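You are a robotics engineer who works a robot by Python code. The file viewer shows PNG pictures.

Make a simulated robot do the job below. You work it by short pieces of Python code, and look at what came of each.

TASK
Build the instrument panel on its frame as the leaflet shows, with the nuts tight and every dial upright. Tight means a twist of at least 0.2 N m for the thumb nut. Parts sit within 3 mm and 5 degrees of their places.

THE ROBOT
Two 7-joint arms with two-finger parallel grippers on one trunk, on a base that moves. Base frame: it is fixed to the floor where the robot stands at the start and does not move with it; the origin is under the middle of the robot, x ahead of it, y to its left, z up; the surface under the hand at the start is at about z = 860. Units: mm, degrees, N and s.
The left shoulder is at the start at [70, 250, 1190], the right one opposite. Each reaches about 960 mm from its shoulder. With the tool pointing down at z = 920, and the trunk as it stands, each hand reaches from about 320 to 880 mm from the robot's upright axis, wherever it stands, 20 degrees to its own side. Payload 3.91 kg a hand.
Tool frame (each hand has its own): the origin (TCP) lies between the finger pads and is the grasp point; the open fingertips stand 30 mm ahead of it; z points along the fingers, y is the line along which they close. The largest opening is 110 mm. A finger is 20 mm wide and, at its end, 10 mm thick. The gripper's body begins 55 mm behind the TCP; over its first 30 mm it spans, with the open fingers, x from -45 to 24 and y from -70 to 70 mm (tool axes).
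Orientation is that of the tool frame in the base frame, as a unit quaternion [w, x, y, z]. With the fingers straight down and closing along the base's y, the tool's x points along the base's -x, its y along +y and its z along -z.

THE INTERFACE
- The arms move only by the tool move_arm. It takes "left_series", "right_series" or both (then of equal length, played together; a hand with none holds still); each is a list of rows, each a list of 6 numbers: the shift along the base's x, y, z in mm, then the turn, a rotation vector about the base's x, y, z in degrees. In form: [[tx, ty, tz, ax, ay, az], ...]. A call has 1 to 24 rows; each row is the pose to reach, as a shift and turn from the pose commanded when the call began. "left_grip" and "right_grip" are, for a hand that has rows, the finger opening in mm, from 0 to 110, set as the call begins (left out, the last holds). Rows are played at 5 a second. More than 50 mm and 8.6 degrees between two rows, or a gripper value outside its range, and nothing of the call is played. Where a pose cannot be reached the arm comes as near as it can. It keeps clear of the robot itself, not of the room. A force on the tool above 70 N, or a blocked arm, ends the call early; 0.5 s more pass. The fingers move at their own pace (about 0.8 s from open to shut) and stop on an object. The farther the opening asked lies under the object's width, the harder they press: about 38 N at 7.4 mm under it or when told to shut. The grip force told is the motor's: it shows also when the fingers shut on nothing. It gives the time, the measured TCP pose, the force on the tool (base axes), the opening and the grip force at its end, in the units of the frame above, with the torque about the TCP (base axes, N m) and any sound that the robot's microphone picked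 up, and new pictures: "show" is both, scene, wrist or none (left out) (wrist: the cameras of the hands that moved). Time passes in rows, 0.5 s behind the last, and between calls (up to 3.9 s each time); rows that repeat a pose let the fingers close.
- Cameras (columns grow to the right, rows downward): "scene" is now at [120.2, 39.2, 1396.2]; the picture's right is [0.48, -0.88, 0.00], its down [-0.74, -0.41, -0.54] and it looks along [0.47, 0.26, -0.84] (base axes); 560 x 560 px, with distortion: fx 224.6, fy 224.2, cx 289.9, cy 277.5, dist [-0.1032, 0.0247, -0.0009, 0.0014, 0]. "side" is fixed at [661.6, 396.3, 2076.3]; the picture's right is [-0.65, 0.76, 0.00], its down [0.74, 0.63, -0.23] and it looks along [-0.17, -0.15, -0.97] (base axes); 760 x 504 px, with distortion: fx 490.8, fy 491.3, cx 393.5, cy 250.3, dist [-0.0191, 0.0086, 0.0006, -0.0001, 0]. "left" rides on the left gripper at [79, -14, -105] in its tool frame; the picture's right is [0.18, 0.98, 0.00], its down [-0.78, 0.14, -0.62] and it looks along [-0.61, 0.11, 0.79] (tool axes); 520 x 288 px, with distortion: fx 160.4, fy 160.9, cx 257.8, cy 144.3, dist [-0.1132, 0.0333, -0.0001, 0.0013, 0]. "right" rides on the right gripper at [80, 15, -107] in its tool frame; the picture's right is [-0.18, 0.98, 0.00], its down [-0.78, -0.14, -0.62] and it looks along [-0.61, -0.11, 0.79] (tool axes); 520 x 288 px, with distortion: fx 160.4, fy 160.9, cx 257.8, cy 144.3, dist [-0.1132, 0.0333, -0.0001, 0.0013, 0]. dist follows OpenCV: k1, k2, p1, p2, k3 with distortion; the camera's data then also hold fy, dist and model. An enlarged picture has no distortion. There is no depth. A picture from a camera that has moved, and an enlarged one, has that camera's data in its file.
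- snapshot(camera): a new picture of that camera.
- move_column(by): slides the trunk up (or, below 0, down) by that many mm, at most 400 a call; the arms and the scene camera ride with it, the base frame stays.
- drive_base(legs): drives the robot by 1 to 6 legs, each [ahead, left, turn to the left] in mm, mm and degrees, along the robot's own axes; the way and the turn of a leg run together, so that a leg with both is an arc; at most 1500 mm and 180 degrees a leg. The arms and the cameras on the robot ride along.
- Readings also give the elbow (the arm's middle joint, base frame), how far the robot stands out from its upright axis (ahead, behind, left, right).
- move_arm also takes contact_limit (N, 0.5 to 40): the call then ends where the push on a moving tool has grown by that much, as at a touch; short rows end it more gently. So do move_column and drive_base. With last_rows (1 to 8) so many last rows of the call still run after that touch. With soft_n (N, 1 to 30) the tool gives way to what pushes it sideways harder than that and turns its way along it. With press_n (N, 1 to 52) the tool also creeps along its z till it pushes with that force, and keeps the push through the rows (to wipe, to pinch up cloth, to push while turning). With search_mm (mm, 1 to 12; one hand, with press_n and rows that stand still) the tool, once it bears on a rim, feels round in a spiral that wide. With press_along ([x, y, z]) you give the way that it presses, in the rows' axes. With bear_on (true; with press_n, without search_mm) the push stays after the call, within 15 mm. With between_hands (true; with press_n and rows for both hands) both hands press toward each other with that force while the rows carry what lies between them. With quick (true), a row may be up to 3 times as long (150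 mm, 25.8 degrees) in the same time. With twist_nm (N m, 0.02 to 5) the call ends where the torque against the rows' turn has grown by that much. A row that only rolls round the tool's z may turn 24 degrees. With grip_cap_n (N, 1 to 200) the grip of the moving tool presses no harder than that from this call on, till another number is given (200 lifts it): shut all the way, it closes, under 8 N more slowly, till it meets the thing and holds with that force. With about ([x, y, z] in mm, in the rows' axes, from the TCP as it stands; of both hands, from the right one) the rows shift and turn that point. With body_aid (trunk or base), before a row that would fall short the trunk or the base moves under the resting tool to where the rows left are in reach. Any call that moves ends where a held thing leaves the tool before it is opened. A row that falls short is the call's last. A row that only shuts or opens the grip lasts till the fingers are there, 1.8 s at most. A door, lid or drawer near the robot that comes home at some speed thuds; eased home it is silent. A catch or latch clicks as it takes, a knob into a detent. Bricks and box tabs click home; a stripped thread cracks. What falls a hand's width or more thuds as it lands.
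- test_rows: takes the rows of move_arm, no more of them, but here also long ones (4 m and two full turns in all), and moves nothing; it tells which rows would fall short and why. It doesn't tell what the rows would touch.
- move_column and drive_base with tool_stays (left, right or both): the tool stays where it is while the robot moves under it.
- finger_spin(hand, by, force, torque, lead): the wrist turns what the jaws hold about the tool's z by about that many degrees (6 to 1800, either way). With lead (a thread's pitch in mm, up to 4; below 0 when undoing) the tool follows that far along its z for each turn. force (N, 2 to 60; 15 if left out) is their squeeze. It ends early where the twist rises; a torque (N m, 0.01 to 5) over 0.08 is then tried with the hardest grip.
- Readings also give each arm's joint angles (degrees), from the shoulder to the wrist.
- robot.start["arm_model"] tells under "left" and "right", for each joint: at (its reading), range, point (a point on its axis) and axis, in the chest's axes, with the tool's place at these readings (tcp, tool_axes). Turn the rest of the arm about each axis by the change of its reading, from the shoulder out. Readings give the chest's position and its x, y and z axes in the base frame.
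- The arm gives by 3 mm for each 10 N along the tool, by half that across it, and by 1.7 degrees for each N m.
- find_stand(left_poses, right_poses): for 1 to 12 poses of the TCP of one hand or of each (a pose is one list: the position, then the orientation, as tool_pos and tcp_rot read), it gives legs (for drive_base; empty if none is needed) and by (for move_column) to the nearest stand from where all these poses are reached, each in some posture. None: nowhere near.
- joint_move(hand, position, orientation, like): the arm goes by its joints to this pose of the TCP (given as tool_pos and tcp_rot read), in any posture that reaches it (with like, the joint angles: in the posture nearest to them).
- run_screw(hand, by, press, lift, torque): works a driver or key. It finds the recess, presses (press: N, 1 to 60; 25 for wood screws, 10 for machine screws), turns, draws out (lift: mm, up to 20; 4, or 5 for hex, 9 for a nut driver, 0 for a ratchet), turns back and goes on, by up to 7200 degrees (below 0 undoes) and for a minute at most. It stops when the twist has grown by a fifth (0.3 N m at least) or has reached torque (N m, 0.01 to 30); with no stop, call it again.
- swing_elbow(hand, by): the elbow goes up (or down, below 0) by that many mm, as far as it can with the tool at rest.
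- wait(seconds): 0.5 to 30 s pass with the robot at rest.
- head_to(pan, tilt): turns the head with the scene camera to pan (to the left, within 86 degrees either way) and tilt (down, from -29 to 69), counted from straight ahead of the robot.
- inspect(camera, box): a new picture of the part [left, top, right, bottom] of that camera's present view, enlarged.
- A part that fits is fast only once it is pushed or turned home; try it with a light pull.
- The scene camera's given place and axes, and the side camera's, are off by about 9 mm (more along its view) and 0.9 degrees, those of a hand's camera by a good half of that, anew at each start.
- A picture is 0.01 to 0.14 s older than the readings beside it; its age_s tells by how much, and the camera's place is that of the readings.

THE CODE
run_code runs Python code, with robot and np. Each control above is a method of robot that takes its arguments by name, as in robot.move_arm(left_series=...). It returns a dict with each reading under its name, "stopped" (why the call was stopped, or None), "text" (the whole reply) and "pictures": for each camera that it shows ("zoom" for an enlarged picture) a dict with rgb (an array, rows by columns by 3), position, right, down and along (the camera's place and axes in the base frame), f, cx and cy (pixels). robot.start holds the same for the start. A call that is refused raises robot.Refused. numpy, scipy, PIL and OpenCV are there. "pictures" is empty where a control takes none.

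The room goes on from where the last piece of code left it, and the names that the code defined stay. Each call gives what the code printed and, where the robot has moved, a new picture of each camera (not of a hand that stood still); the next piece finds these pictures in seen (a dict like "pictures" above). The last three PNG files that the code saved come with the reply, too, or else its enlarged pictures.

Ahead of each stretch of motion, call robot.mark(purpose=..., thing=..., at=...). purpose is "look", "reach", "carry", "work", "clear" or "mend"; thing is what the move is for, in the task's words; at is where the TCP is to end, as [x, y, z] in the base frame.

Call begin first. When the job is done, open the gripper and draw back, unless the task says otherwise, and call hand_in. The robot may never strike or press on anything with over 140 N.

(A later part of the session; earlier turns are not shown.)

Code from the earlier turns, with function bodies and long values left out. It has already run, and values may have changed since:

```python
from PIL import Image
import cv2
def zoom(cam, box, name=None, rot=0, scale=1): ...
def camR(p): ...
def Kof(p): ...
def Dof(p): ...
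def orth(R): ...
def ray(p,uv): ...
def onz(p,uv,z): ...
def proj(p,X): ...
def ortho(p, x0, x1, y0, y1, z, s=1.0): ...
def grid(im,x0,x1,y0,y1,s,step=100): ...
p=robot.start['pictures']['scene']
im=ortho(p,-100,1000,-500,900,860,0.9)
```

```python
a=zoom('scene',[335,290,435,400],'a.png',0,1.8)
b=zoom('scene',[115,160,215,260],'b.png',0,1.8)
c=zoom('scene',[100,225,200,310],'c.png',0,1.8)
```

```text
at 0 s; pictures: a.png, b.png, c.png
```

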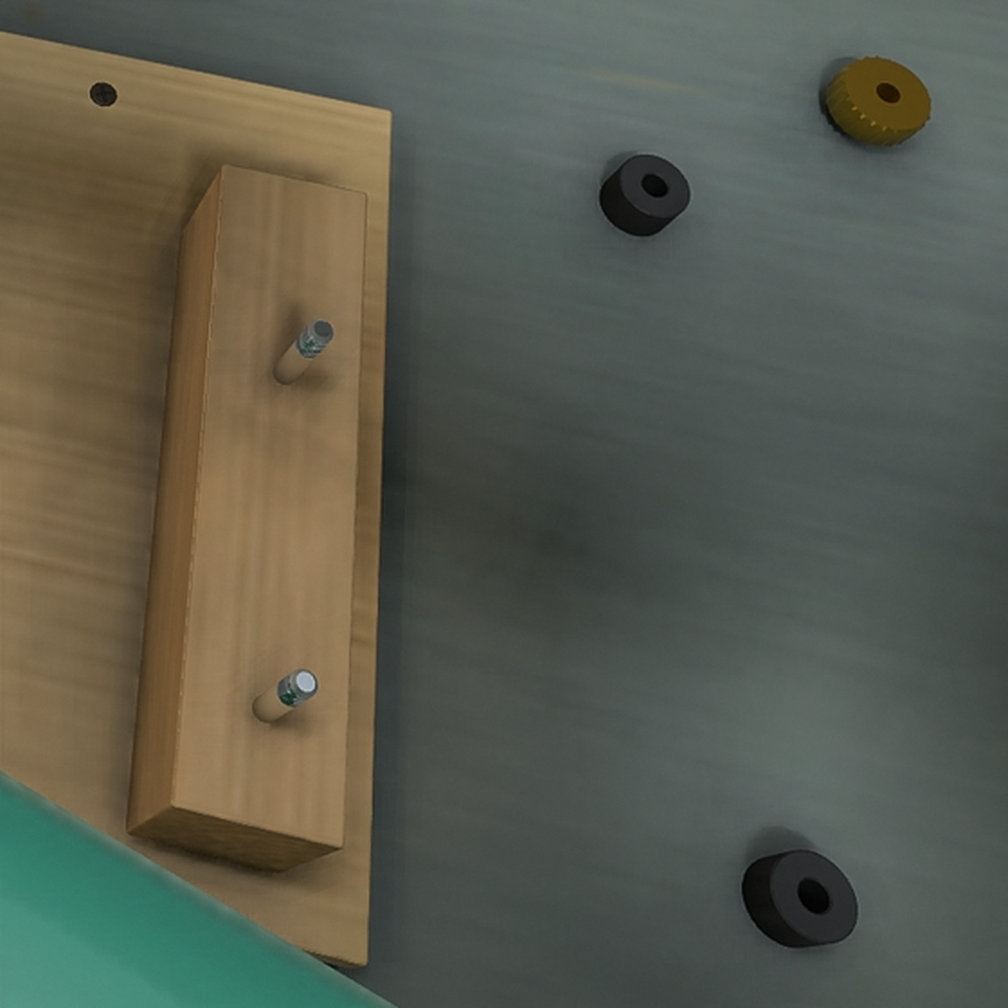

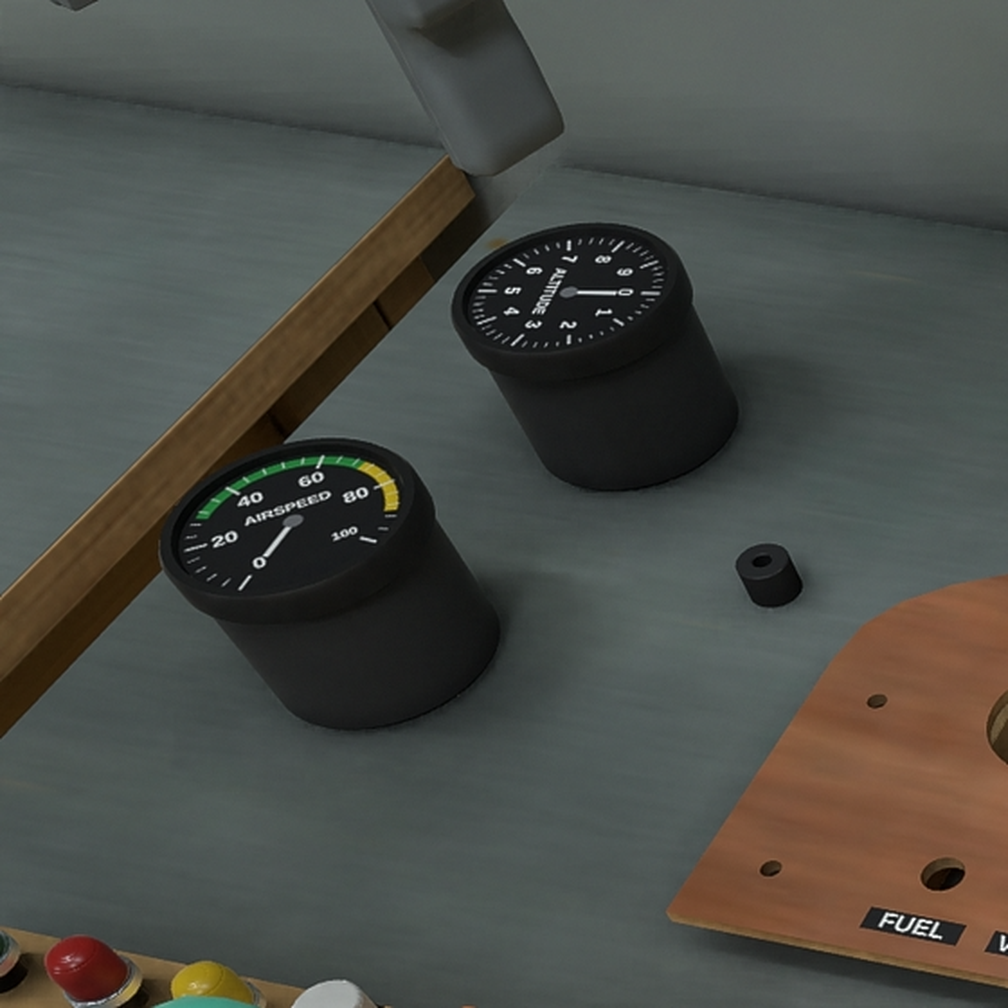

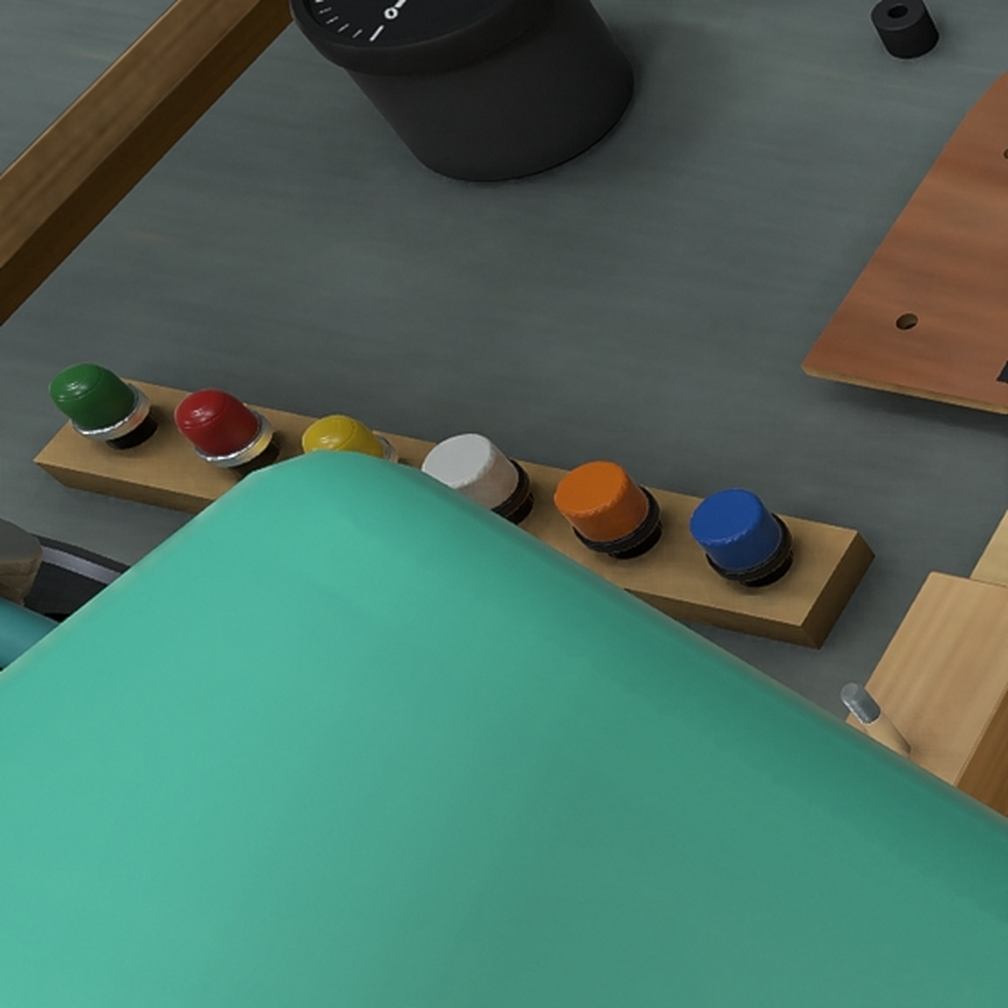

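```python
lib = r'''
import numpy as np, cv2
from PIL import Image
from scipy.spatial.transform import Rotation as Rot
from scipy.optimize import least_squares
from scipy import ndimage as ndi
CAL={c:np.zeros(6) for c in ('scene','side','left','right')}
def cor(p,cam,d=None):
    """picture with corrected camera pose"""
    d=CAL[cam] if d is None else d
    R=orth(camR(p)); q=dict(p)
    q['position']=np.array(p['position'],float)+d[:3]@R
    R2=Rot.from_rotvec(np.radians(d[3:])).as_matrix().T@R
    q['right'],q['down'],q['along']=R2
    q['nom']=(np.array(p['position'],float),R); q['cam']=cam
    return q
_snap={}
def snap(cam):
    r=robot.snapshot(camera=cam); _snap[cam]=r['pictures'][cam]; return cor(_snap[cam],cam)
def zoomat(cam,X,half,fresh=False):
    if fresh or cam not in _snap: snap(cam)
    p=cor(_snap[cam],cam); H,W=p['rgb'].shape[:2]
    X=np.array(X,float)
    pts=np.array([X+[a*half,b*half,0] for a in(-1,1) for b in(-1,1)]+[X])
    if ((pts-p['position'])@p['along']).min()<5: return None
    uv=proj(p,pts); c=uv[-1]
    if not(0<=c[0]<W and 0<=c[1]<H): return None
    hw=max(np.abs(uv[:,0]-c[0]).max(),np.abs(uv[:,1]-c[1]).max()*W/H,W/13.); hh=hw*H/W
    l=int(max(0,min(c[0]-hw,W-2*hw))); t=int(max(0,min(c[1]-hh,H-2*hh)))
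    box=[l,t,int(min(W,l+2*hw)),int(min(H,t+2*hh))]
    r=robot.inspect(camera=cam,box=box)
    return cor(r['pictures']['zoom'],cam)
def patch(p,X,half,n=200):
    return ortho(p,X[0]-half,X[0]+half,X[1]-half,X[1]+half,X[2],n/(2*half))[:n,:n]
def samp(p,P,blur=0.7):
    if ('f32',blur) not in p: p[('f32',blur)]=cv2.GaussianBlur(p['rgb'].astype(np.float32),(0,0),blur)
    uv=proj(p,P.reshape(-1,3)).reshape(P.shape[:-1]+(2,)).astype(np.float32)
    return cv2.remap(p[('f32',blur)],uv[...,0],uv[...,1],cv2.INTER_LINEAR,borderMode=cv2.BORDER_REPLICATE)
def circfit(p,X,r,search=3.,band=None,ang=(0,360),sign=0,fixr=False,w=None):
    """level circle near X (height X[2]) of radius r. sign>0: brighter outside"""
    X=np.array(X,float).copy(); band=band or max(0.6,min(0.2*r,1.5))
    th=np.radians(np.linspace(ang[0],ang[1],72,endpoint=False)); U=np.c_[np.cos(th),np.sin(th),0*th]
    def score(a,b):
        la,lb=np.log(a+12),np.log(b+12)
        if w is not None: return (lb-la)@np.array(w,float)
        if sign==0: return np.linalg.norm(lb-la,axis=-1)
        return sign*(lb-la).mean(-1)
    if search>0:
        st=max(0.25,search/14); g=np.arange(-search,search+1e-6,st); G=np.array([[a,b,0] for a in g for b in g])
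        e=max(0.4,st)
        s=score(samp(p,X+G[:,None]+U[None]*(r-e)),samp(p,X+G[:,None]+U[None]*(r+e)))
        X=X+G[np.argmax((np.sign(s)*np.sqrt(np.abs(s))).mean(1))]
    for it in range(3):
        rs=np.linspace(r-band,r+band,41); e=0.2
        s=score(samp(p,X+U[:,None]*(rs[None,:,None]-e)),samp(p,X+U[:,None]*(rs[None,:,None]+e)))
        k=s.argmax(1); E=X+U*rs[k][:,None]; ok=(k>0)&(k<40)
        if ok.sum()<10: return X,r,9.,E
        f=lambda q:np.hypot(E[ok,0]-q[0],E[ok,1]-q[1])-(r if fixr else q[2])
        q=least_squares(f,[X[0],X[1],r],loss='cauchy',f_scale=0.12).x
        X[:2]=q[:2]; res=f(q)
        if not fixr: r=q[2]
    return X,r,float(np.median(np.abs(res))),E[ok]
def show(p,X,r,half,label='',E=None,n=200,gain=1.0):
    im=np.ascontiguousarray(np.clip(patch(p,X,half,n).astype(float)*gain,0,255).astype(np.uint8)); s=n/(2*half)
    for t in np.radians(np.arange(0,360,15)):
        cv2.circle(im,(int(round(n/2+r*s*np.cos(t))),int(round(n/2+r*s*np.sin(t)))),1,(255,0,255),-1)
    cv2.putText(im,label,(2,12),0,0.42,(255,255,0),1)
    return im
def sheet(ims,name,cols=6):
    n=ims[0].shape[0]; rows=(len(ims)+cols-1)//cols
    S=np.zeros((rows*n,min(cols,len(ims))*n,3),np.uint8)
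    for i,im in enumerate(ims): S[i//cols*n:i//cols*n+im.shape[0],i%cols*n:i%cols*n+im.shape[1]]=im
    Image.fromarray(S).save(name)
def mkobs(p,X,name,sig=1.0):
    c=(np.array(X,float)-p['position'])@orth(camR(p)).T
    return dict(cam=p['cam'],pos=p['nom'][0],R=p['nom'][1],n=c[:2]/c[2],name=name,sig=sig)
def obsray(o,d=None):
    d=CAL[o['cam']] if d is None else d
    pos=o['pos']+d[:3]@o['R']; R=Rot.from_rotvec(np.radians(d[3:])).as_matrix().T@o['R']
    v=np.r_[o['n'],1]@R
    return pos,v/np.linalg.norm(v)
def tri(obs):
    A=np.zeros((3,3)); b=np.zeros(3)
    for o in obs:
        pos,v=obsray(o); M=np.eye(3)-np.outer(v,v); A+=M; b+=M@pos
    return np.linalg.solve(A,b)
'''
open('lib1.py','w').write(lib); exec(lib)
side=robot.start['pictures']['side']
# rough guesses from the side map (x,y as seen on the plane z=860), true height guess
G={'scrFL':(324,353,870,3.5),'scrFR':(412,46,870,3.5),'scrNL':(131,298,870,3.5),
 'pNL':(348,513,885,3.5),'pFL':(426,535,885,3.5),'pNR':(463,116,885,3.5),'pFR':(540,138,885,3.5),
 'pL1':(375,461,885,7),'pL2':(387,418,885,7),'pL3':(399,375,885,7),'pB1':(433,259,885,7),'pB2':(445,217,885,7),'pB3':(457,174,885,7),
 'pRPM':(451,471,885,25),'pAIR':(503,395,885,39),'pALT':(531,298,885,39),'pHEAT':(528,206,885,25),'pFUEL':(423,319,885,25),
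 'sp1':(463,-103,875,3.5),'sp2':(296,-180,875,3.5),'sp3':(467,628,875,3.5),'sp4':(724,360,875,3.5),
 'n1':(525,-160,872,3),'n2':(505,-286,872,3),'n3':(396,-295,872,3),'n4':(671,599,872,3)}
LM={}; RAD={}; OBS=[]; ims=[]
for k,(x,y,z,r) in G.items():
    X=onz(side,proj(side,[x,y,860]),z)[0]
    p=zoomat('side',X,r+8)
    X,r2,res,E=circfit(p,X,r,search=4,sign=1)
    LM[k]=X; RAD[k]=r2; OBS.append(mkobs(p,X,k))
    ims.append(show(p,X,r2,r+8,k+' %.2f'%r2,gain=1.4)); print(k,X.round(1),round(r2,2),round(res,2))
sheet(ims,'a.png',7)
```

```text
scrFL [327.4 355.1 870. ] 3.34 0.11
scrFR [414.3  50.1 870. ] 3.96 0.07
scrNL [136.1 301.  870. ] 3.25 0.12
pNL [355.1 511.8 885. ] 3.22 0.06
pFL [430.9 533.6 885. ] 3.2 0.06
pNR [467.  123.3 885. ] 3.18 0.06
pFR [542.9 145.2 885. ] 3.18 0.06
pL1 [381.  460.9 885. ] 6.97 0.06
pL2 [393.1 419.3 885. ] 6.98 0.08
pL3 [405.2 377.7 885. ] 6.99 0.06
pB1 [437.9 263.8 885. ] 7.99 0.07
pB2 [449.9 222.1 885. ] 7.96 0.07
pB3 [462.  180.3 885. ] 7.99 0.06
pRPM [456.1 471.4 885. ] 26.24 0.09
pAIR [506.5 396.7 885. ] 40.01 0.07
pALT [533.8 301.7 885. ] 39.99 0.07
pHEAT [531.  211.5 885. ] 26.27 0.07
pFUEL [427.2 322.3 885. ] 26.22 0.06
sp1 [463.9 -98.9 875. ] 3.5 0.08
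sp2 [ 298.6 -175.7  875. ] 3.45 0.09
sp3 [468.8 627.8 875. ] 3.6 0.08
sp4 [722.  361.7 875. ] 3.66 0.07
n1 [ 526.5 -153.5  872. ] 3.17 0.07
n2 [ 505.5 -278.8  872. ] 3.23 0.06
n3 [ 399.1 -288.1  872. ] 3.28 0.06
n4 [670.8 598.3 872. ] 3.13 0.06
at 0 s; pictures: a.png
```

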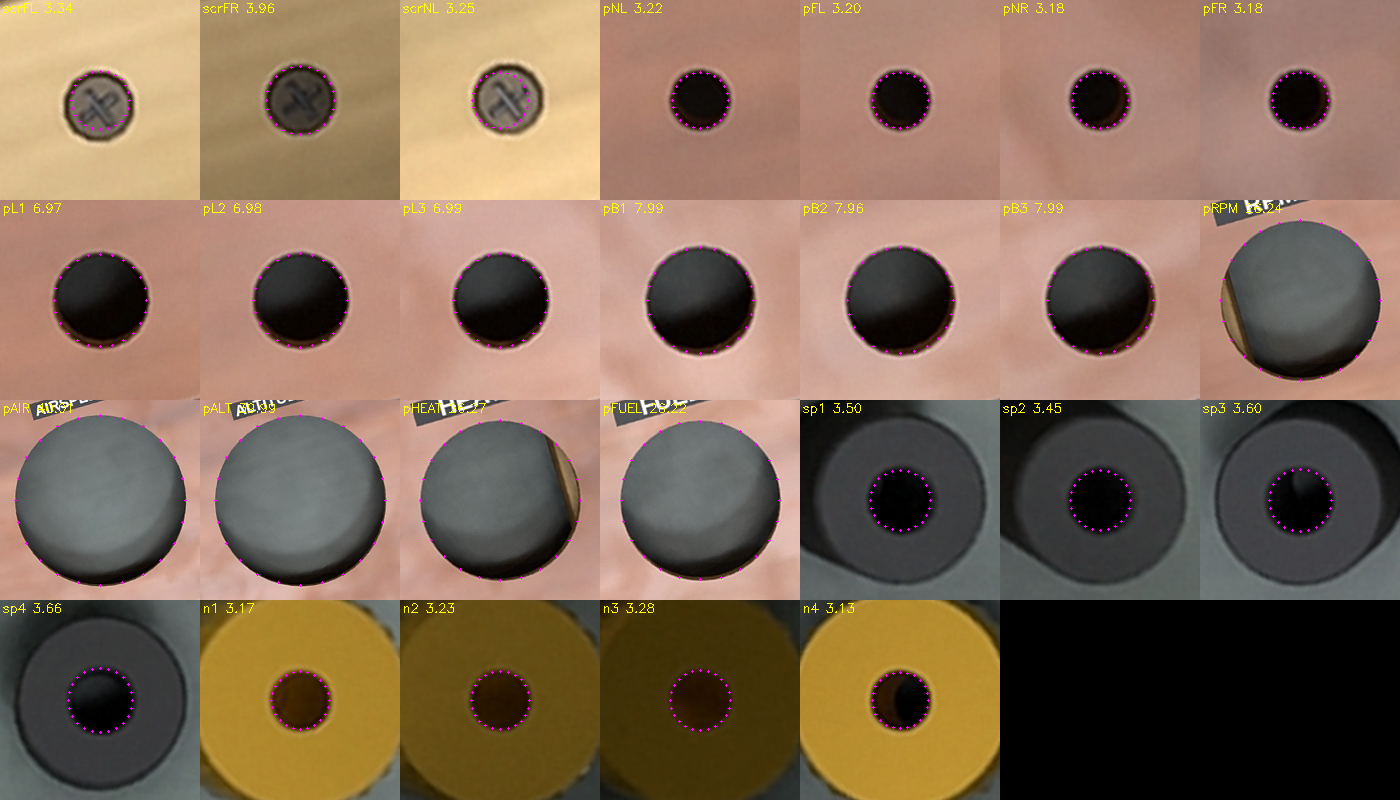

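```python
lib=lib.replace("la,lb=np.log(a+12),np.log(b+12)","m=(a+b).mean()/2+10; la,lb=a/m,b/m")
open('lib1.py','w').write(lib); exec(lib)
for k in ('scrFL','scrFR','scrNL'): RAD[k]=4.0
OBS=[]
for k in G:
    p=zoomat('side',LM[k],RAD[k]+8)
    X,r2,res,E=circfit(p,LM[k],RAD[k]+0.1,search=2,sign=1)
    LM[k]=X; RAD[k]=r2; OBS.append(mkobs(p,X,k))
print({k:round(v,2) for k,v in RAD.items()})
def meas(cam,names,search=14,out='a.png',gain=1.4,cols=7,sign=1):
    R={}; ims=[]
    for k in names:
        p=zoomat(cam,LM[k],RAD[k]+search+4)
        if p is None: continue
        X,r2,res,E=circfit(p,LM[k],RAD[k],search=search,sign=sign)
        R[k]=mkobs(p,X,k); R[k]['X']=X; R[k]['r']=r2; R[k]['res']=res
        ims.append(show(p,X,r2,r2+8,'%s %.1f %.1f'%(k,*(X-LM[k])[:2]),gain=gain))
    if ims: sheet(ims,out,cols)
    return R
Msc=meas('scene',G,16,'a.png')
Ml=meas('left',G,16,'b.png')
Mr=meas('right',G,16,'c.png')
```

```text
{'scrFL': np.float64(4.07), 'scrFR': np.float64(4.07), 'scrNL': np.float64(4.09), 'pNL': np.float64(3.43), 'pFL': np.float64(3.42), 'pNR': np.float64(3.44), 'pFR': np.float64(3.42), 'pL1': np.float64(7.15), 'pL2': np.float64(7.16), 'pL3': np.float64(7.17), 'pB1': np.float64(8.16), 'pB2': np.float64(8.14), 'pB3': np.float64(8.14), 'pRPM': np.float64(26.36), 'pAIR': np.float64(40.16), 'pALT': np.float64(40.14), 'pHEAT': np.float64(26.38), 'pFUEL': np.float64(26.37), 'sp1': np.float64(3.77), 'sp2': np.float64(3.72), 'sp3': np.float64(3.86), 'sp4': np.float64(3.82), 'n1': np.float64(3.35), 'n2': np.float64(3.32), 'n3': np.float64(3.32), 'n4': np.float64(3.29)}
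at 0 s; pictures: a.png, b.png, c.png
```

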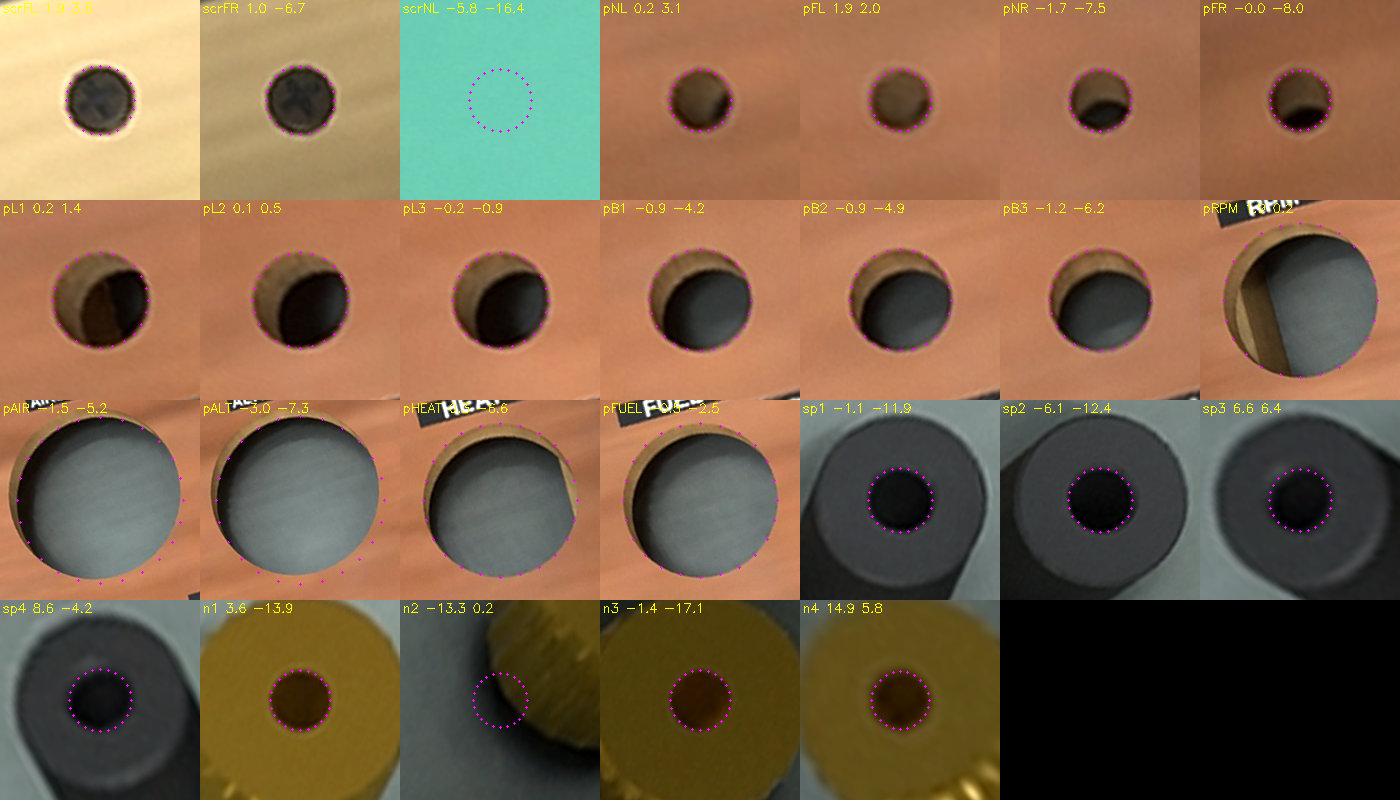

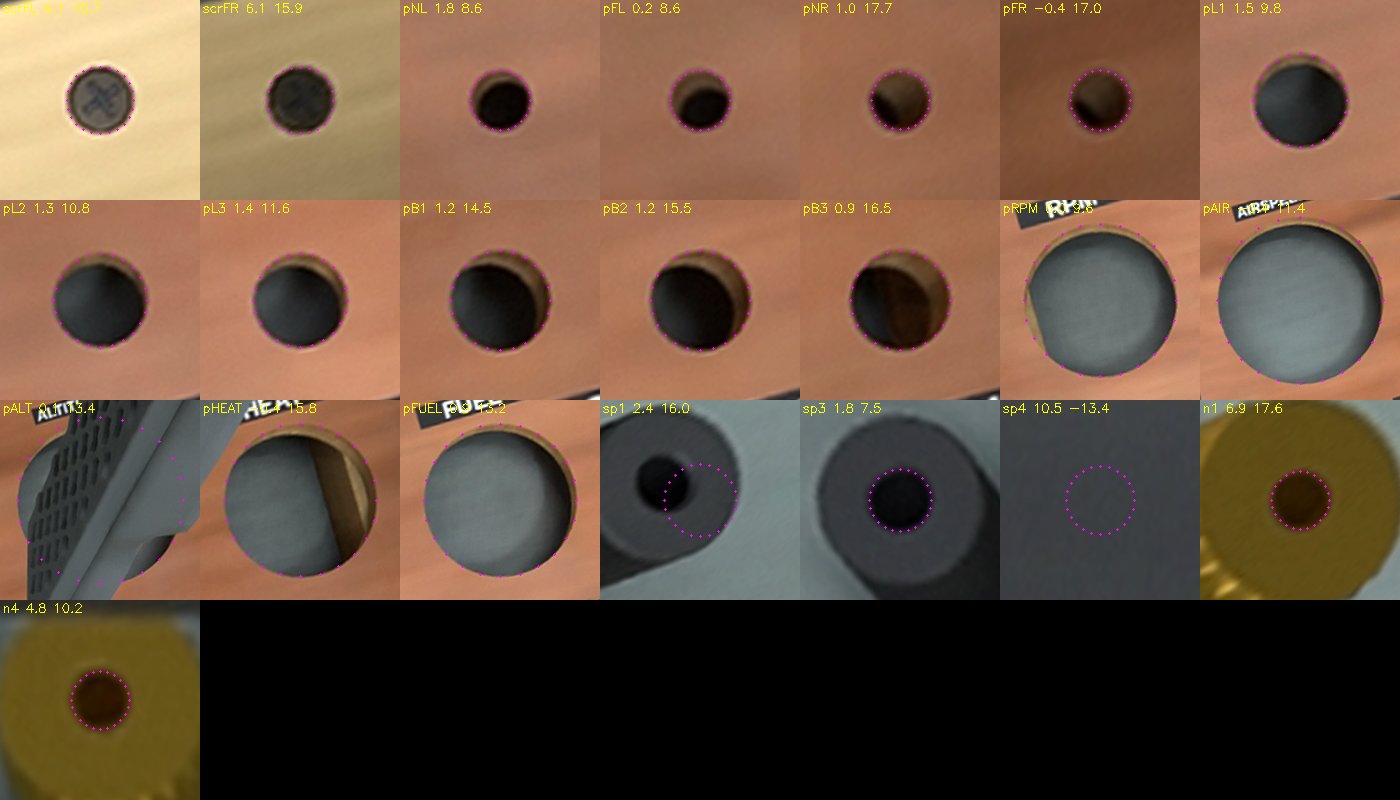

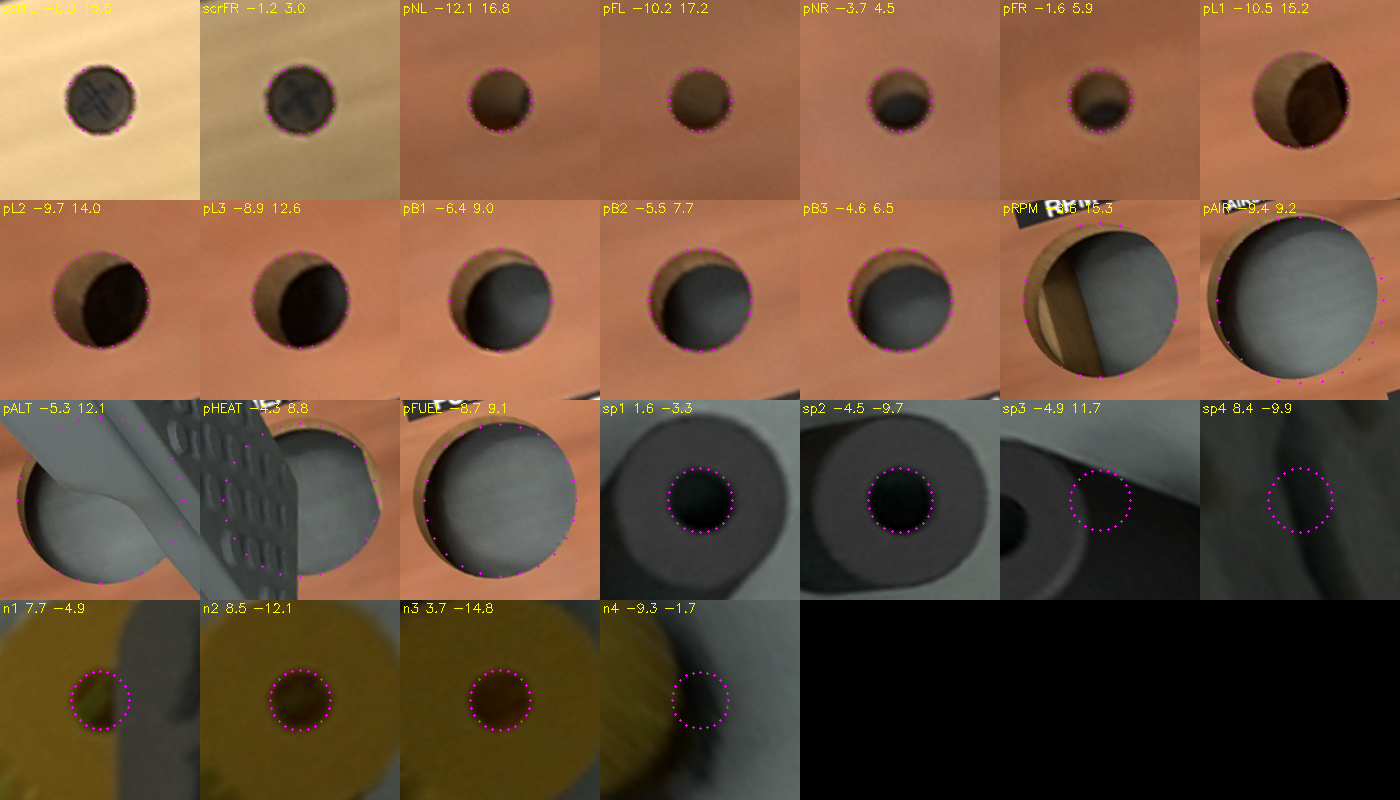

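```python
big=['pRPM','pAIR','pALT','pHEAT','pFUEL']
for M,bad in ((Msc,['scrNL','n2']),(Ml,['sp1','sp4']),(Mr,['sp3','sp4','n1','n4'])):
    OBS+= [o for k,o in M.items() if k not in bad+big]
lib2=r'''
FOC={'scene':224.6,'side':490.8,'left':160.4,'right':160.4}
TOOLOBS=[]   # (cam, point in nominal camera frame, observed n, sigma px)
def ba(OBS,groups={},verbose=True,px=0.04,zprior={}):
    cams=list(CAL); names=sorted({o['name'] for o in OBS})
    cnt={k:sum(o['name']==k for o in OBS) for k in names}
    idx={k:i for i,k in enumerate(names)}
    shots=sorted({(o['cam'],)+tuple(np.round(o['pos'],1)) for o in OBS if o['cam']!='side'}); sidx={s:i for i,s in enumerate(shots)}
    ci=np.array([cams.index(o['cam']) for o in OBS]); li=np.array([idx[o['name']] for o in OBS])
    si=np.array([sidx.get((o['cam'],)+tuple(np.round(o['pos'],1)),-1) for o in OBS])
    P=np.array([o['pos'] for o in OBS]); R=np.array([o['R'] for o in OBS]); N=np.array([o['n'] for o in OBS])
    Wt=np.array([FOC[o['cam']]/(px*o['sig']) for o in OBS])
    pri={'scene':[5,5,8,.55,.55,.55],'side':[5,5,8,.55,.55,.55],'left':[3,3,4,.35,.35,.35],'right':[3,3,4,.35,.35,.35]}
    pri=np.array([pri[c] for c in cams]); L0=np.array([LM[k] for k in names]); nL=len(names)
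    spri=np.array([SHOTSIG[s[0]] for s in shots])
    def un(x): return x[:24].reshape(4,6),x[24:24+3*nL].reshape(-1,3),x[24+3*nL:].reshape(-1,6)
    def rep(x):
        D,L,S=un(x); S=np.vstack([S,np.zeros(6)]); d=D[ci]+S[si]
        c=np.einsum('nij,nj->ni',R,L[li]-P)-d[:,:3]
        c=Rot.from_rotvec(np.radians(d[:,3:])).inv().apply(c)
        return (c[:,:2]/c[:,2:]-N)*Wt[:,None]
    def f(x):
        D,L,S=un(x); e=rep(x); n=np.linalg.norm(e,axis=1,keepdims=True)
        e=e/np.sqrt(np.sqrt(1+(n/2.5)**2))
        out=[e.ravel(),(D/pri).ravel(),((L-L0)/60).ravel(),(S/spri).ravel()]
        for g,s in groups.values():
            z=L[[idx[k] for k in g if k in idx],2]
            if len(z): out.append((z-z.mean())/s)
        for k,(z,s) in zprior.items():
            if k in idx: out.append([(L[idx[k],2]-z)/s])
        for cam,Xc,n,s in TOOLOBS:
            d=D[cams.index(cam)]; c=Rot.from_rotvec(np.radians(d[3:])).inv().apply(Xc-d[:3])
            out.append((c[:2]/c[2]-n)*FOC[cam]/s)
        return np.concatenate(out)
    x0=np.r_[np.array([CAL[c] for c in cams]).ravel(),L0.ravel(),np.zeros(6*len(shots))]
    sol=least_squares(f,x0,method='lm',max_nfev=40*len(x0))
    D,L,S=un(sol.x); e=np.linalg.norm(rep(sol.x),axis=1)
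    sd=np.sqrt(np.diag(np.linalg.inv(sol.jac.T@sol.jac))); sD,sL,sS=un(sd)
    for i,c in enumerate(cams): CAL[c]=D[i].copy()
    for k in names: LM[k]=L[idx[k]].copy(); LSD[k]=sL[idx[k]]
    SHOT.clear(); SHOT.update({s:S[i].copy() for s,i in sidx.items()})
    if verbose:
        for i,c in enumerate(cams): print(c,D[i].round(2),'+-',sD[i].round(2),'med res',np.median(e[ci==i]).round(2))
        print('outliers',[(o['cam'],o['name'],round(float(v),1)) for o,v in zip(OBS,e) if v>4])
        print('shot max',np.abs(S).max(0).round(2))
LSD={}; SHOT={}
SHOTSIG={'scene':[.4,.4,.4,.04,.04,.04],'left':[.25,.25,.25,.04,.04,.04],'right':[.25,.25,.25,.04,.04,.04]}
def quatR(q): return Rot.from_quat([q[1],q[2],q[3],q[0]]).as_matrix()
'''
open('lib2.py','w').write(lib2); exec(lib2)
GR={'panel':([k for k in G if k[0]=='p'],0.15),'scr':(['scrFL','scrFR','scrNL','scrNR'],0.1),'sp':(['sp1','sp2','sp3','sp4'],0.1),'n':(['n1','n2','n3','n4'],0.1)}
np.set_printoptions(suppress=True,linewidth=160)
ba(OBS,GR)
for k in LM: print(k,LM[k].round(1),LSD[k].round(1))
ims=[]
for h in ('left','right'):
    T=np.array(robot.start[h+'_tool_pos']); Rt=quatR(robot.start[h+'_tcp_rot']); w=robot.start[h+'_width']
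    for s in (-1,1):
        X=T+Rt@[0,s*w/2,30]; p=zoomat(h,X,14); im=p['rgb'].copy()
        im=cv2.resize(im,None,fx=1.3,fy=1.3,interpolation=cv2.INTER_CUBIC)
        for x in (-10,10):
            for z in (30,20,10):
                u=(proj(p,T+Rt@[x,s*w/2,z])[0]+.5)*1.3-.5; cv2.circle(im,tuple(int(round(a)) for a in u),2,(255,0,255),-1)
        ims.append(im)
Image.fromarray(np.vstack([np.hstack(ims[:2]),np.hstack(ims[2:])])).save('a.png')
```

```text
scene [-2.79 -0.31 12.85  0.38 -0.41 -0.74] +- [2.16 2.2  2.61 0.05 0.11 0.16] med res 0.37
side [ 2.   -1.16 -8.63 -0.13  0.07 -0.16] +- [2.54 2.59 5.55 0.06 0.07 0.19] med res 0.47
left [ -2.62   4.51 -13.92   0.42  -0.1    0.05] +- [2.25 1.96 2.42 0.07 0.12 0.15] med res 0.85
right [ 0.79 -4.85 13.41 -0.5   0.01  0.56] +- [2.13 1.94 2.43 0.07 0.12 0.15] med res 0.59
outliers []
shot max [0.02 0.03 0.05 0.01 0.   0.01]
scrFL [326.2 359.9 876.2] [2.1 2.  3.7]
scrFR [415.   54.8 876.2] [2.3 2.2 3.7]
scrNL [135.7 304.3 876.2] [2.3 1.9 3.7]
pNL [352.7 517.5 885.3] [2.3 2.5 3.6]
pFL [428.9 539.7 885.2] [2.4 2.6 3.6]
pNR [466.5 126.7 885.3] [2.4 2.1 3.6]
pFR [542.8 148.8 885.3] [2.6 2.1 3.6]
pL1 [379.  466.2 885.3] [2.2 2.3 3.6]
pL2 [391.2 424.3 885.3] [2.2 2.2 3.6]
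pL3 [403.4 382.4 885.3] [2.2 2.  3.6]
pB1 [436.8 267.9 885.1] [2.2 1.9 3.6]
pB2 [448.9 226.  885.2] [2.3 1.9 3.6]
pB3 [461.1 184.  885.2] [2.3 1.9 3.6]
pRPM [454.4 476.9 885.2] [2.4 2.4 3.6]
pAIR [505.4 401.8 885.2] [2.5 2.2 3.6]
pALT [533.1 306.3 885.2] [2.6 2.  3.6]
pHEAT [530.6 215.6 885.2] [2.6 2.  3.6]
pFUEL [425.8 326.7 885.2] [2.2 1.9 3.6]
sp1 [464.6 -95.1 878.9] [2.6 2.9 3.7]
sp2 [ 299.1 -172.3  878.9] [2.5 3.2 3.7]
sp3 [467.4 633.9 878.9] [2.7 3.1 3.7]
sp4 [722.3 367.2 878.9] [3.4 2.4 3.7]
n1 [ 527.9 -147.7  880.2] [2.9 3.2 3.7]
n2 [ 507.4 -272.7  880.2] [3.  3.8 3.7]
n3 [ 401.1 -282.3  880.2] [2.8 3.8 3.7]
n4 [670.4 604.  880.2] [3.4 3.1 3.7]
at 0 s; pictures: a.png
```

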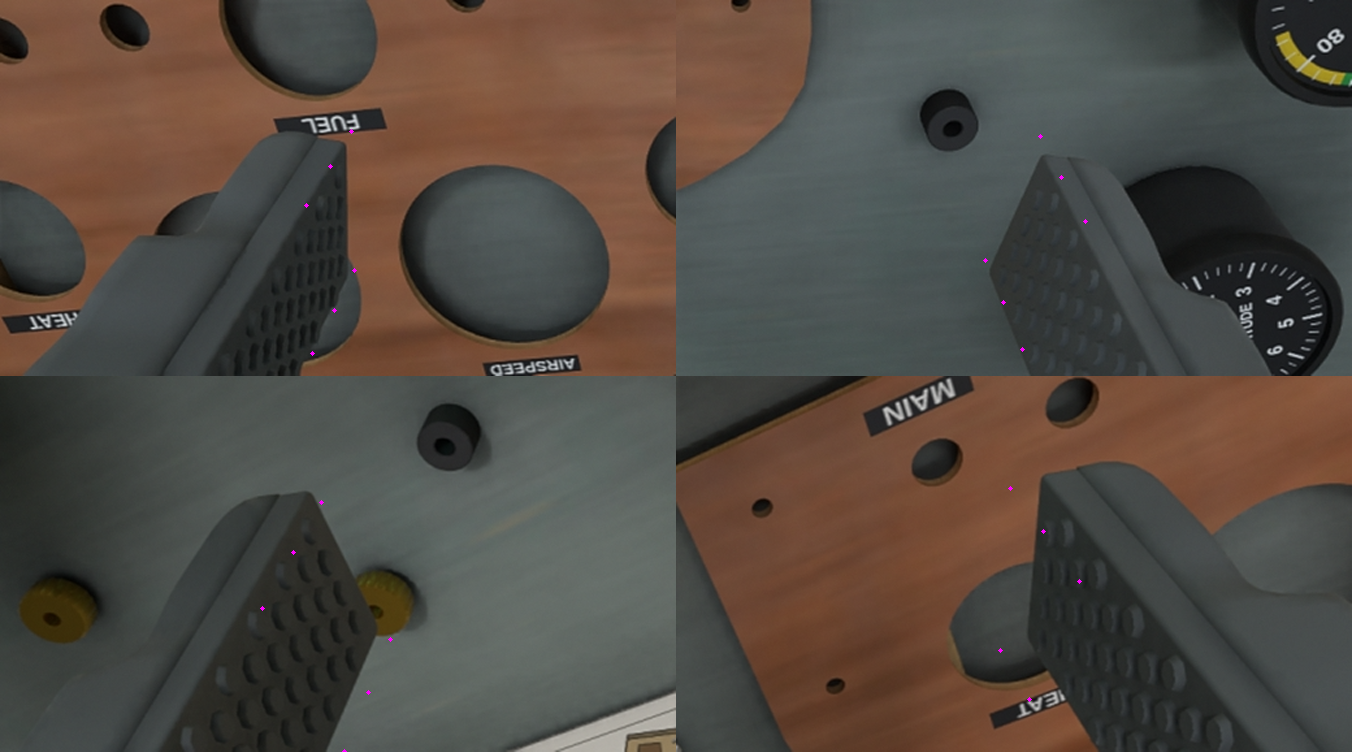

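```python
FP={}
ims=[]
approx={('left',-1):[(346,143),(348,265)],('left',1):[(368,155),(314,272)],('right',-1):[(309,115),(377,256)],('right',1):[(365,99),(352,264)]}
for h in ('left','right'):
    T=np.array(robot.start[h+'_tool_pos']); Rt=quatR(robot.start[h+'_tcp_rot']); w=robot.start[h+'_width']
    for s in (-1,1):
        X=T+Rt@[0,s*w/2,30]; p=zoomat(h,X,14); FP[h,s]=p
        for c in approx[h,s]:
            c=np.round((np.array(c)+.5)/1.3-.5).astype(int)
            im=p['rgb'][c[1]-20:c[1]+21,c[0]-20:c[0]+21].astype(float)
            im=np.clip((im-im.min())/(im.max()-im.min())*255,0,255).astype(np.uint8)
            im=cv2.resize(im,None,fx=8,fy=8,interpolation=cv2.INTER_CUBIC)
            cv2.drawMarker(im,(164,164),(255,0,255),0,10,1); cv2.putText(im,'%s %d %s'%(h,s,tuple(int(a) for a in c)),(2,14),0,.5,(255,255,0),1)
            ims.append(im)
sheet(ims,'a.png',4)
```

```text
at 0 s; pictures: a.png
```

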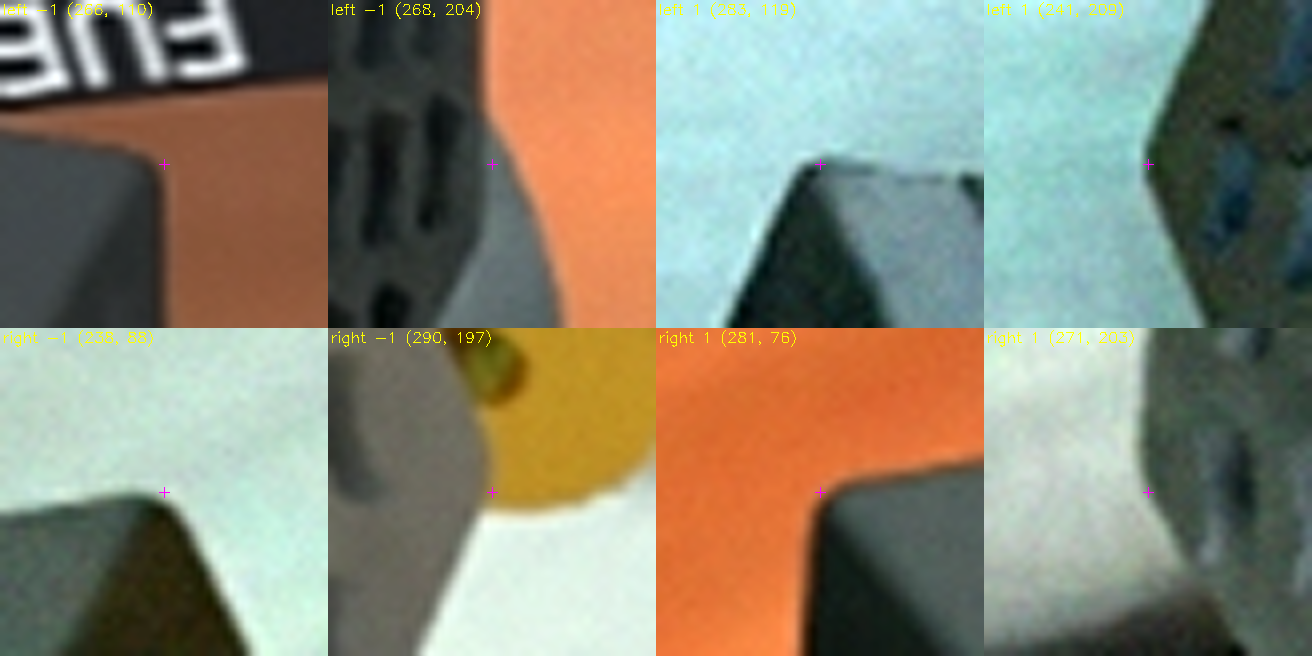

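```python
cor_px={('left',-1):[(265.9,109.1),(267,212)],('left',1):[(281.5,118),(240.1,209.1)],('right',-1):[(238,87.6),(290.6,194)],('right',1):[(280.4,75.4),(269.8,201.8)]}
FO=[]
for (h,s),cs in cor_px.items():
    T=np.array(robot.start[h+'_tool_pos']); Rt=quatR(robot.start[h+'_tcp_rot']); p=FP[h,s]
    for c,sx in zip(cs,(1,-1)):
        n=np.array([(c[0]-p['cx'])/p['f'],(c[1]-p['cy'])/p['f']])
        FO.append((h,s,sx,p['nom'],T,Rt,n))
def ff(x):
    out=[]
    for h,s,sx,(pos,R),T,Rt,n in FO:
        d=x[:6] if h=='left' else x[6:12]
        Xc=R@(T+Rt@[sx*x[12],s*(55+x[13]),x[14]]-pos)
        c=Rot.from_rotvec(np.radians(d[3:])).inv().apply(Xc-d[:3]); out.append((c[:2]/c[2]-n)*160/0.25)
    out.append((x[3:6]-CAL['left'][3:])/0.2); out.append((x[9:12]-CAL['right'][3:])/0.2)
    out.append([(x[12]-10)/.5,x[13]/.2,(x[14]-30)/.5])
    return np.concatenate(out)
s_=least_squares(ff,np.r_[np.zeros(12),10,0,30]); print(s_.x.round(2)); print(s_.fun.round(1))
lib2=lib2.replace("[5,5,8,.55,.55,.55]","[5,5,12,.55,.55,.55]").replace("[3,3,4,.35,.35,.35]","[4,4,10,.4,.4,.4]")
exec(lib2); open('lib2.py','w').write(lib2)
for h,s,sx,(pos,R),T,Rt,n in FO:
    TOOLOBS.append((h,R@(T+Rt@[sx*s_.x[12],s*55,30]-pos),n,0.5))
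ba(OBS,GR)
for k in LM: print(k,LM[k].round(1),LSD[k].round(1))
```

```text
[ -2.45   2.83 -12.19   0.44  -0.06  -0.22   0.02  -4.25  19.23  -0.52   0.06   0.28   9.6    0.01  30.  ]
[-0.2  0.2  0.1  0.7 -0.  -0.4  0.2 -0.5 -0.2  0.4  0.3  0.3 -0.2 -0.4  0.1 -0.4  0.1  0.2 -1.3 -0.1  0.3 -1.4 -0.8  0.1 -0. ]
scene [ 1.56  0.54 16.14  0.39 -0.65 -1.1 ] +- [0.7  0.6  0.68 0.05 0.07 0.08] med res 0.37
side [ 1.92  2.01 -9.53 -0.15 -0.02 -0.58] +- [1.31 1.28 1.26 0.06 0.06 0.08] med res 0.49
left [ -3.22   2.66 -11.25   0.42   0.18  -0.29] +- [0.33 0.34 0.54 0.07 0.07 0.07] med res 0.88
right [-0.64 -4.12 18.77 -0.5   0.29  0.22] +- [0.27 0.27 0.47 0.07 0.07 0.07] med res 0.62
outliers []
shot max [0.02 0.03 0.09 0.   0.   0.01]
scrFL [327.7 359.6 870.7] [0.5 0.3 0.8]
scrFR [419.2  53.8 870.7] [0.5 0.4 0.8]
scrNL [136.7 302.3 870.7] [0.5 0.4 0.8]
pNL [353.  518.2 879.8] [0.6 0.5 0.8]
pFL [429.4 541.  879.7] [0.6 0.5 0.8]
pNR [470.4 126.4 879.8] [0.5 0.4 0.8]
pFR [546.9 149.3 879.9] [0.6 0.4 0.8]
pL1 [379.8 466.8 879.8] [0.5 0.4 0.8]
pL2 [392.4 424.8 879.8] [0.5 0.4 0.8]
pL3 [405.  382.8 879.8] [0.5 0.3 0.8]
pB1 [439.5 268.1 879.7] [0.5 0.3 0.8]
pB2 [452.  226.1 879.8] [0.5 0.3 0.8]
pB3 [464.6 183.9 879.7] [0.5 0.3 0.8]
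pRPM [455.6 478.2 879.8] [0.6 0.5 0.8]
pAIR [507.3 403.1 879.8] [0.6 0.4 0.8]
pALT [535.9 307.4 879.8] [0.6 0.4 0.8]
pHEAT [534.1 216.2 879.8] [0.6 0.4 0.8]
pFUEL [428.  327.1 879.8] [0.5 0.3 0.8]
sp1 [470.2 -96.3 873.4] [0.7 0.6 0.8]
sp2 [ 304.6 -175.2  873.4] [0.7 0.7 0.8]
sp3 [467.4 636.  873.4] [0.8 0.6 0.8]
sp4 [725.5 370.  873.4] [0.8 0.6 0.8]
n1 [ 534.2 -148.8  874.7] [0.8 0.7 0.8]
n2 [ 514.5 -274.4  874.7] [0.9 0.9 0.8]
n3 [ 407.9 -284.8  874.7] [0.9 0.8 0.8]
n4 [671.6 607.5 874.7] [0.9 0.8 0.8]
at 0 s; pictures: none, as the robot has not moved
```

```python
TH=np.radians(16.67); EU=np.array([np.cos(TH),np.sin(TH),0]); EV=np.array([-np.sin(TH),np.cos(TH),0]); EZ=np.array([0,0,1.])
def uv(X): return np.array([X@EU,X@EV,X[2]])
def xy(u,v,z): return u*EU+v*EV+z*EZ
for k in LM: print(k,uv(LM[k]).round(1))
sideC=snap('side'); sceneC=snap('scene'); leftC=snap('left'); rightC=snap('right')
ims=[]
cfr=(LM['scrFL']+LM['scrFR'])/2; vc=cfr@EV
for cam in ('side','scene','left','right'):
  for s in (1,-1):
    X=xy(260,vc+s*205,930); p=zoomat(cam,X,75)
    if p is None: ims.append(np.zeros((340,340,3),np.uint8)); continue
    im=patch(p,X,85,340); ims.append(grid(im,X[0]-85,X[0]+85,X[1]-85,X[1]+85,2,50))
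sheet(ims,'a.png',4)
```

```text
scrFL [417.1 250.4 870.7]
scrFR [417.1 -68.7 870.7]
scrNL [217.7 250.4 870.7]
pNL [486.9 395.1 879.8]
pFL [566.6 395.1 879.7]
pNR [486.9 -13.8 879.8]
pFR [566.7 -13.9 879.9]
pL1 [497.8 338.2 879.8]
pL2 [497.8 294.4 879.8]
pL3 [497.8 250.5 879.8]
pB1 [497.9 130.7 879.7]
pB2 [497.8  86.9 879.8]
pB3 [497.8  42.9 879.7]
pRPM [573.6 327.4 879.8]
pAIR [601.6 240.6 879.8]
pALT [601.6 140.7 879.8]
pHEAT [573.7  53.9 879.8]
pFUEL [503.8 190.6 879.8]
sp1 [ 422.8 -227.2  873.4]
sp2 [ 241.5 -255.2  873.4]
sp3 [630.2 475.2 873.4]
sp4 [801.2 146.3 873.4]
n1 [ 469.1 -295.8  874.7]
n2 [ 414.2 -410.5  874.7]
n3 [ 309.1 -389.9  874.7]
n4 [817.6 389.3 874.7]
at 0 s; pictures: a.png
```

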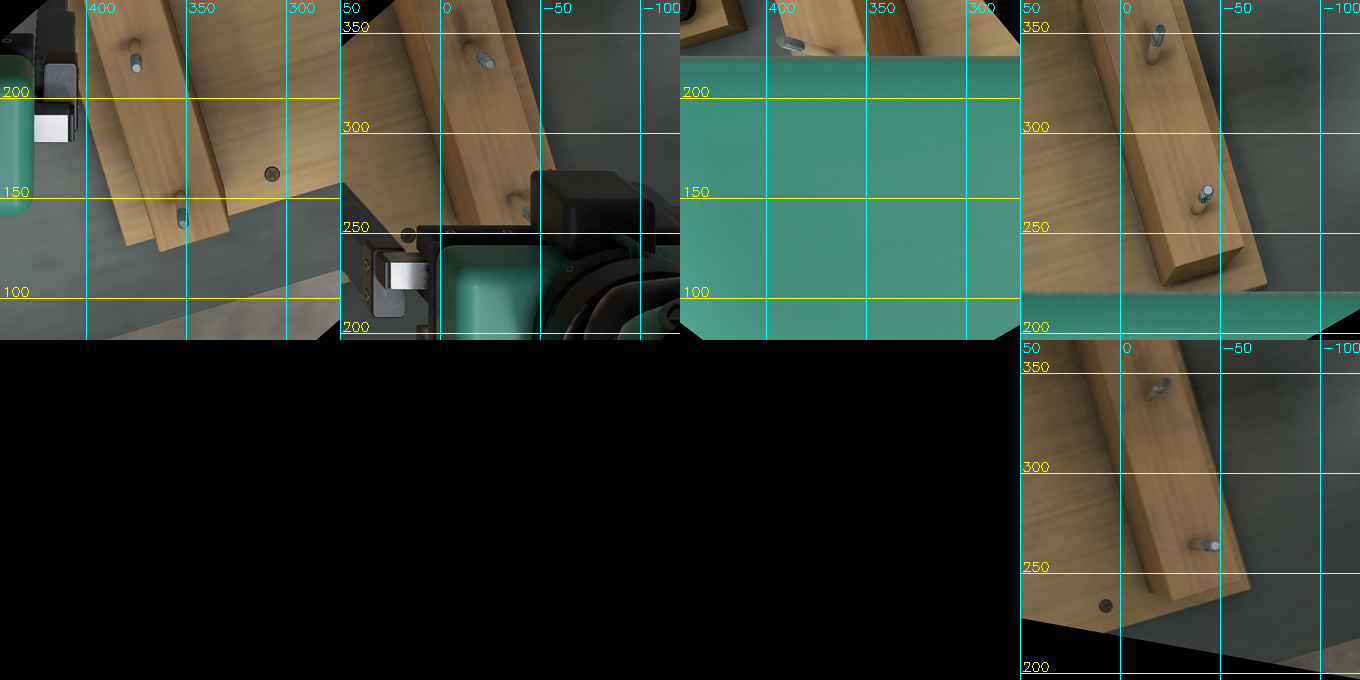

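```python
def tri_pts(lst):
    return tri([mkobs(cor(_snap[c],c),X,'x') for c,X in lst])
S_FR=tri_pts([('side',[334.7,-24.7,930]),('scene',[350.5,-19.5,930]),('right',[344.5,-22,930])]); print(S_FR,uv(S_FR))
S_NR=tri_pts([('scene',[271,-44.5,930]),('right',[263.7,-47.5,930])]); print(S_NR,uv(S_NR))
ims=[]
zt=S_FR[2]; u0=uv(S_FR)[0]
ST={'FR':xy(u0,vc-205,zt),'NR':xy(u0-80,vc-205,zt),'FL':xy(u0,vc+205,zt),'NL':xy(u0-80,vc+205,zt)}
for cam in ('side','scene','left','right'):
    for k,X in ST.items():
        p=zoomat(cam,X,15)
        if p is None: continue
        ims.append(show(p,X,2.3,12,cam+k,n=260,gain=1.3))
sheet(ims,'a.png',5)
# rail corner, board, table
print('rail corner', tri_pts([('scene',[243.5,-62,930]),('right',[246,-60,930])]))
a=zoom('side',[470,170,550,260],'b.png',0,1.5)
```

```text
[340.39150899 -16.7920517  950.35990513] [ 321.26886495 -113.73068544  950.35990513]
[264.17203848 -40.26766862 951.34067087] [ 241.51849226 -114.35545002  951.34067087]
rail corner [245.5332554  -63.65386901 921.35782835]
at 0 s; pictures: a.png, b.png
```

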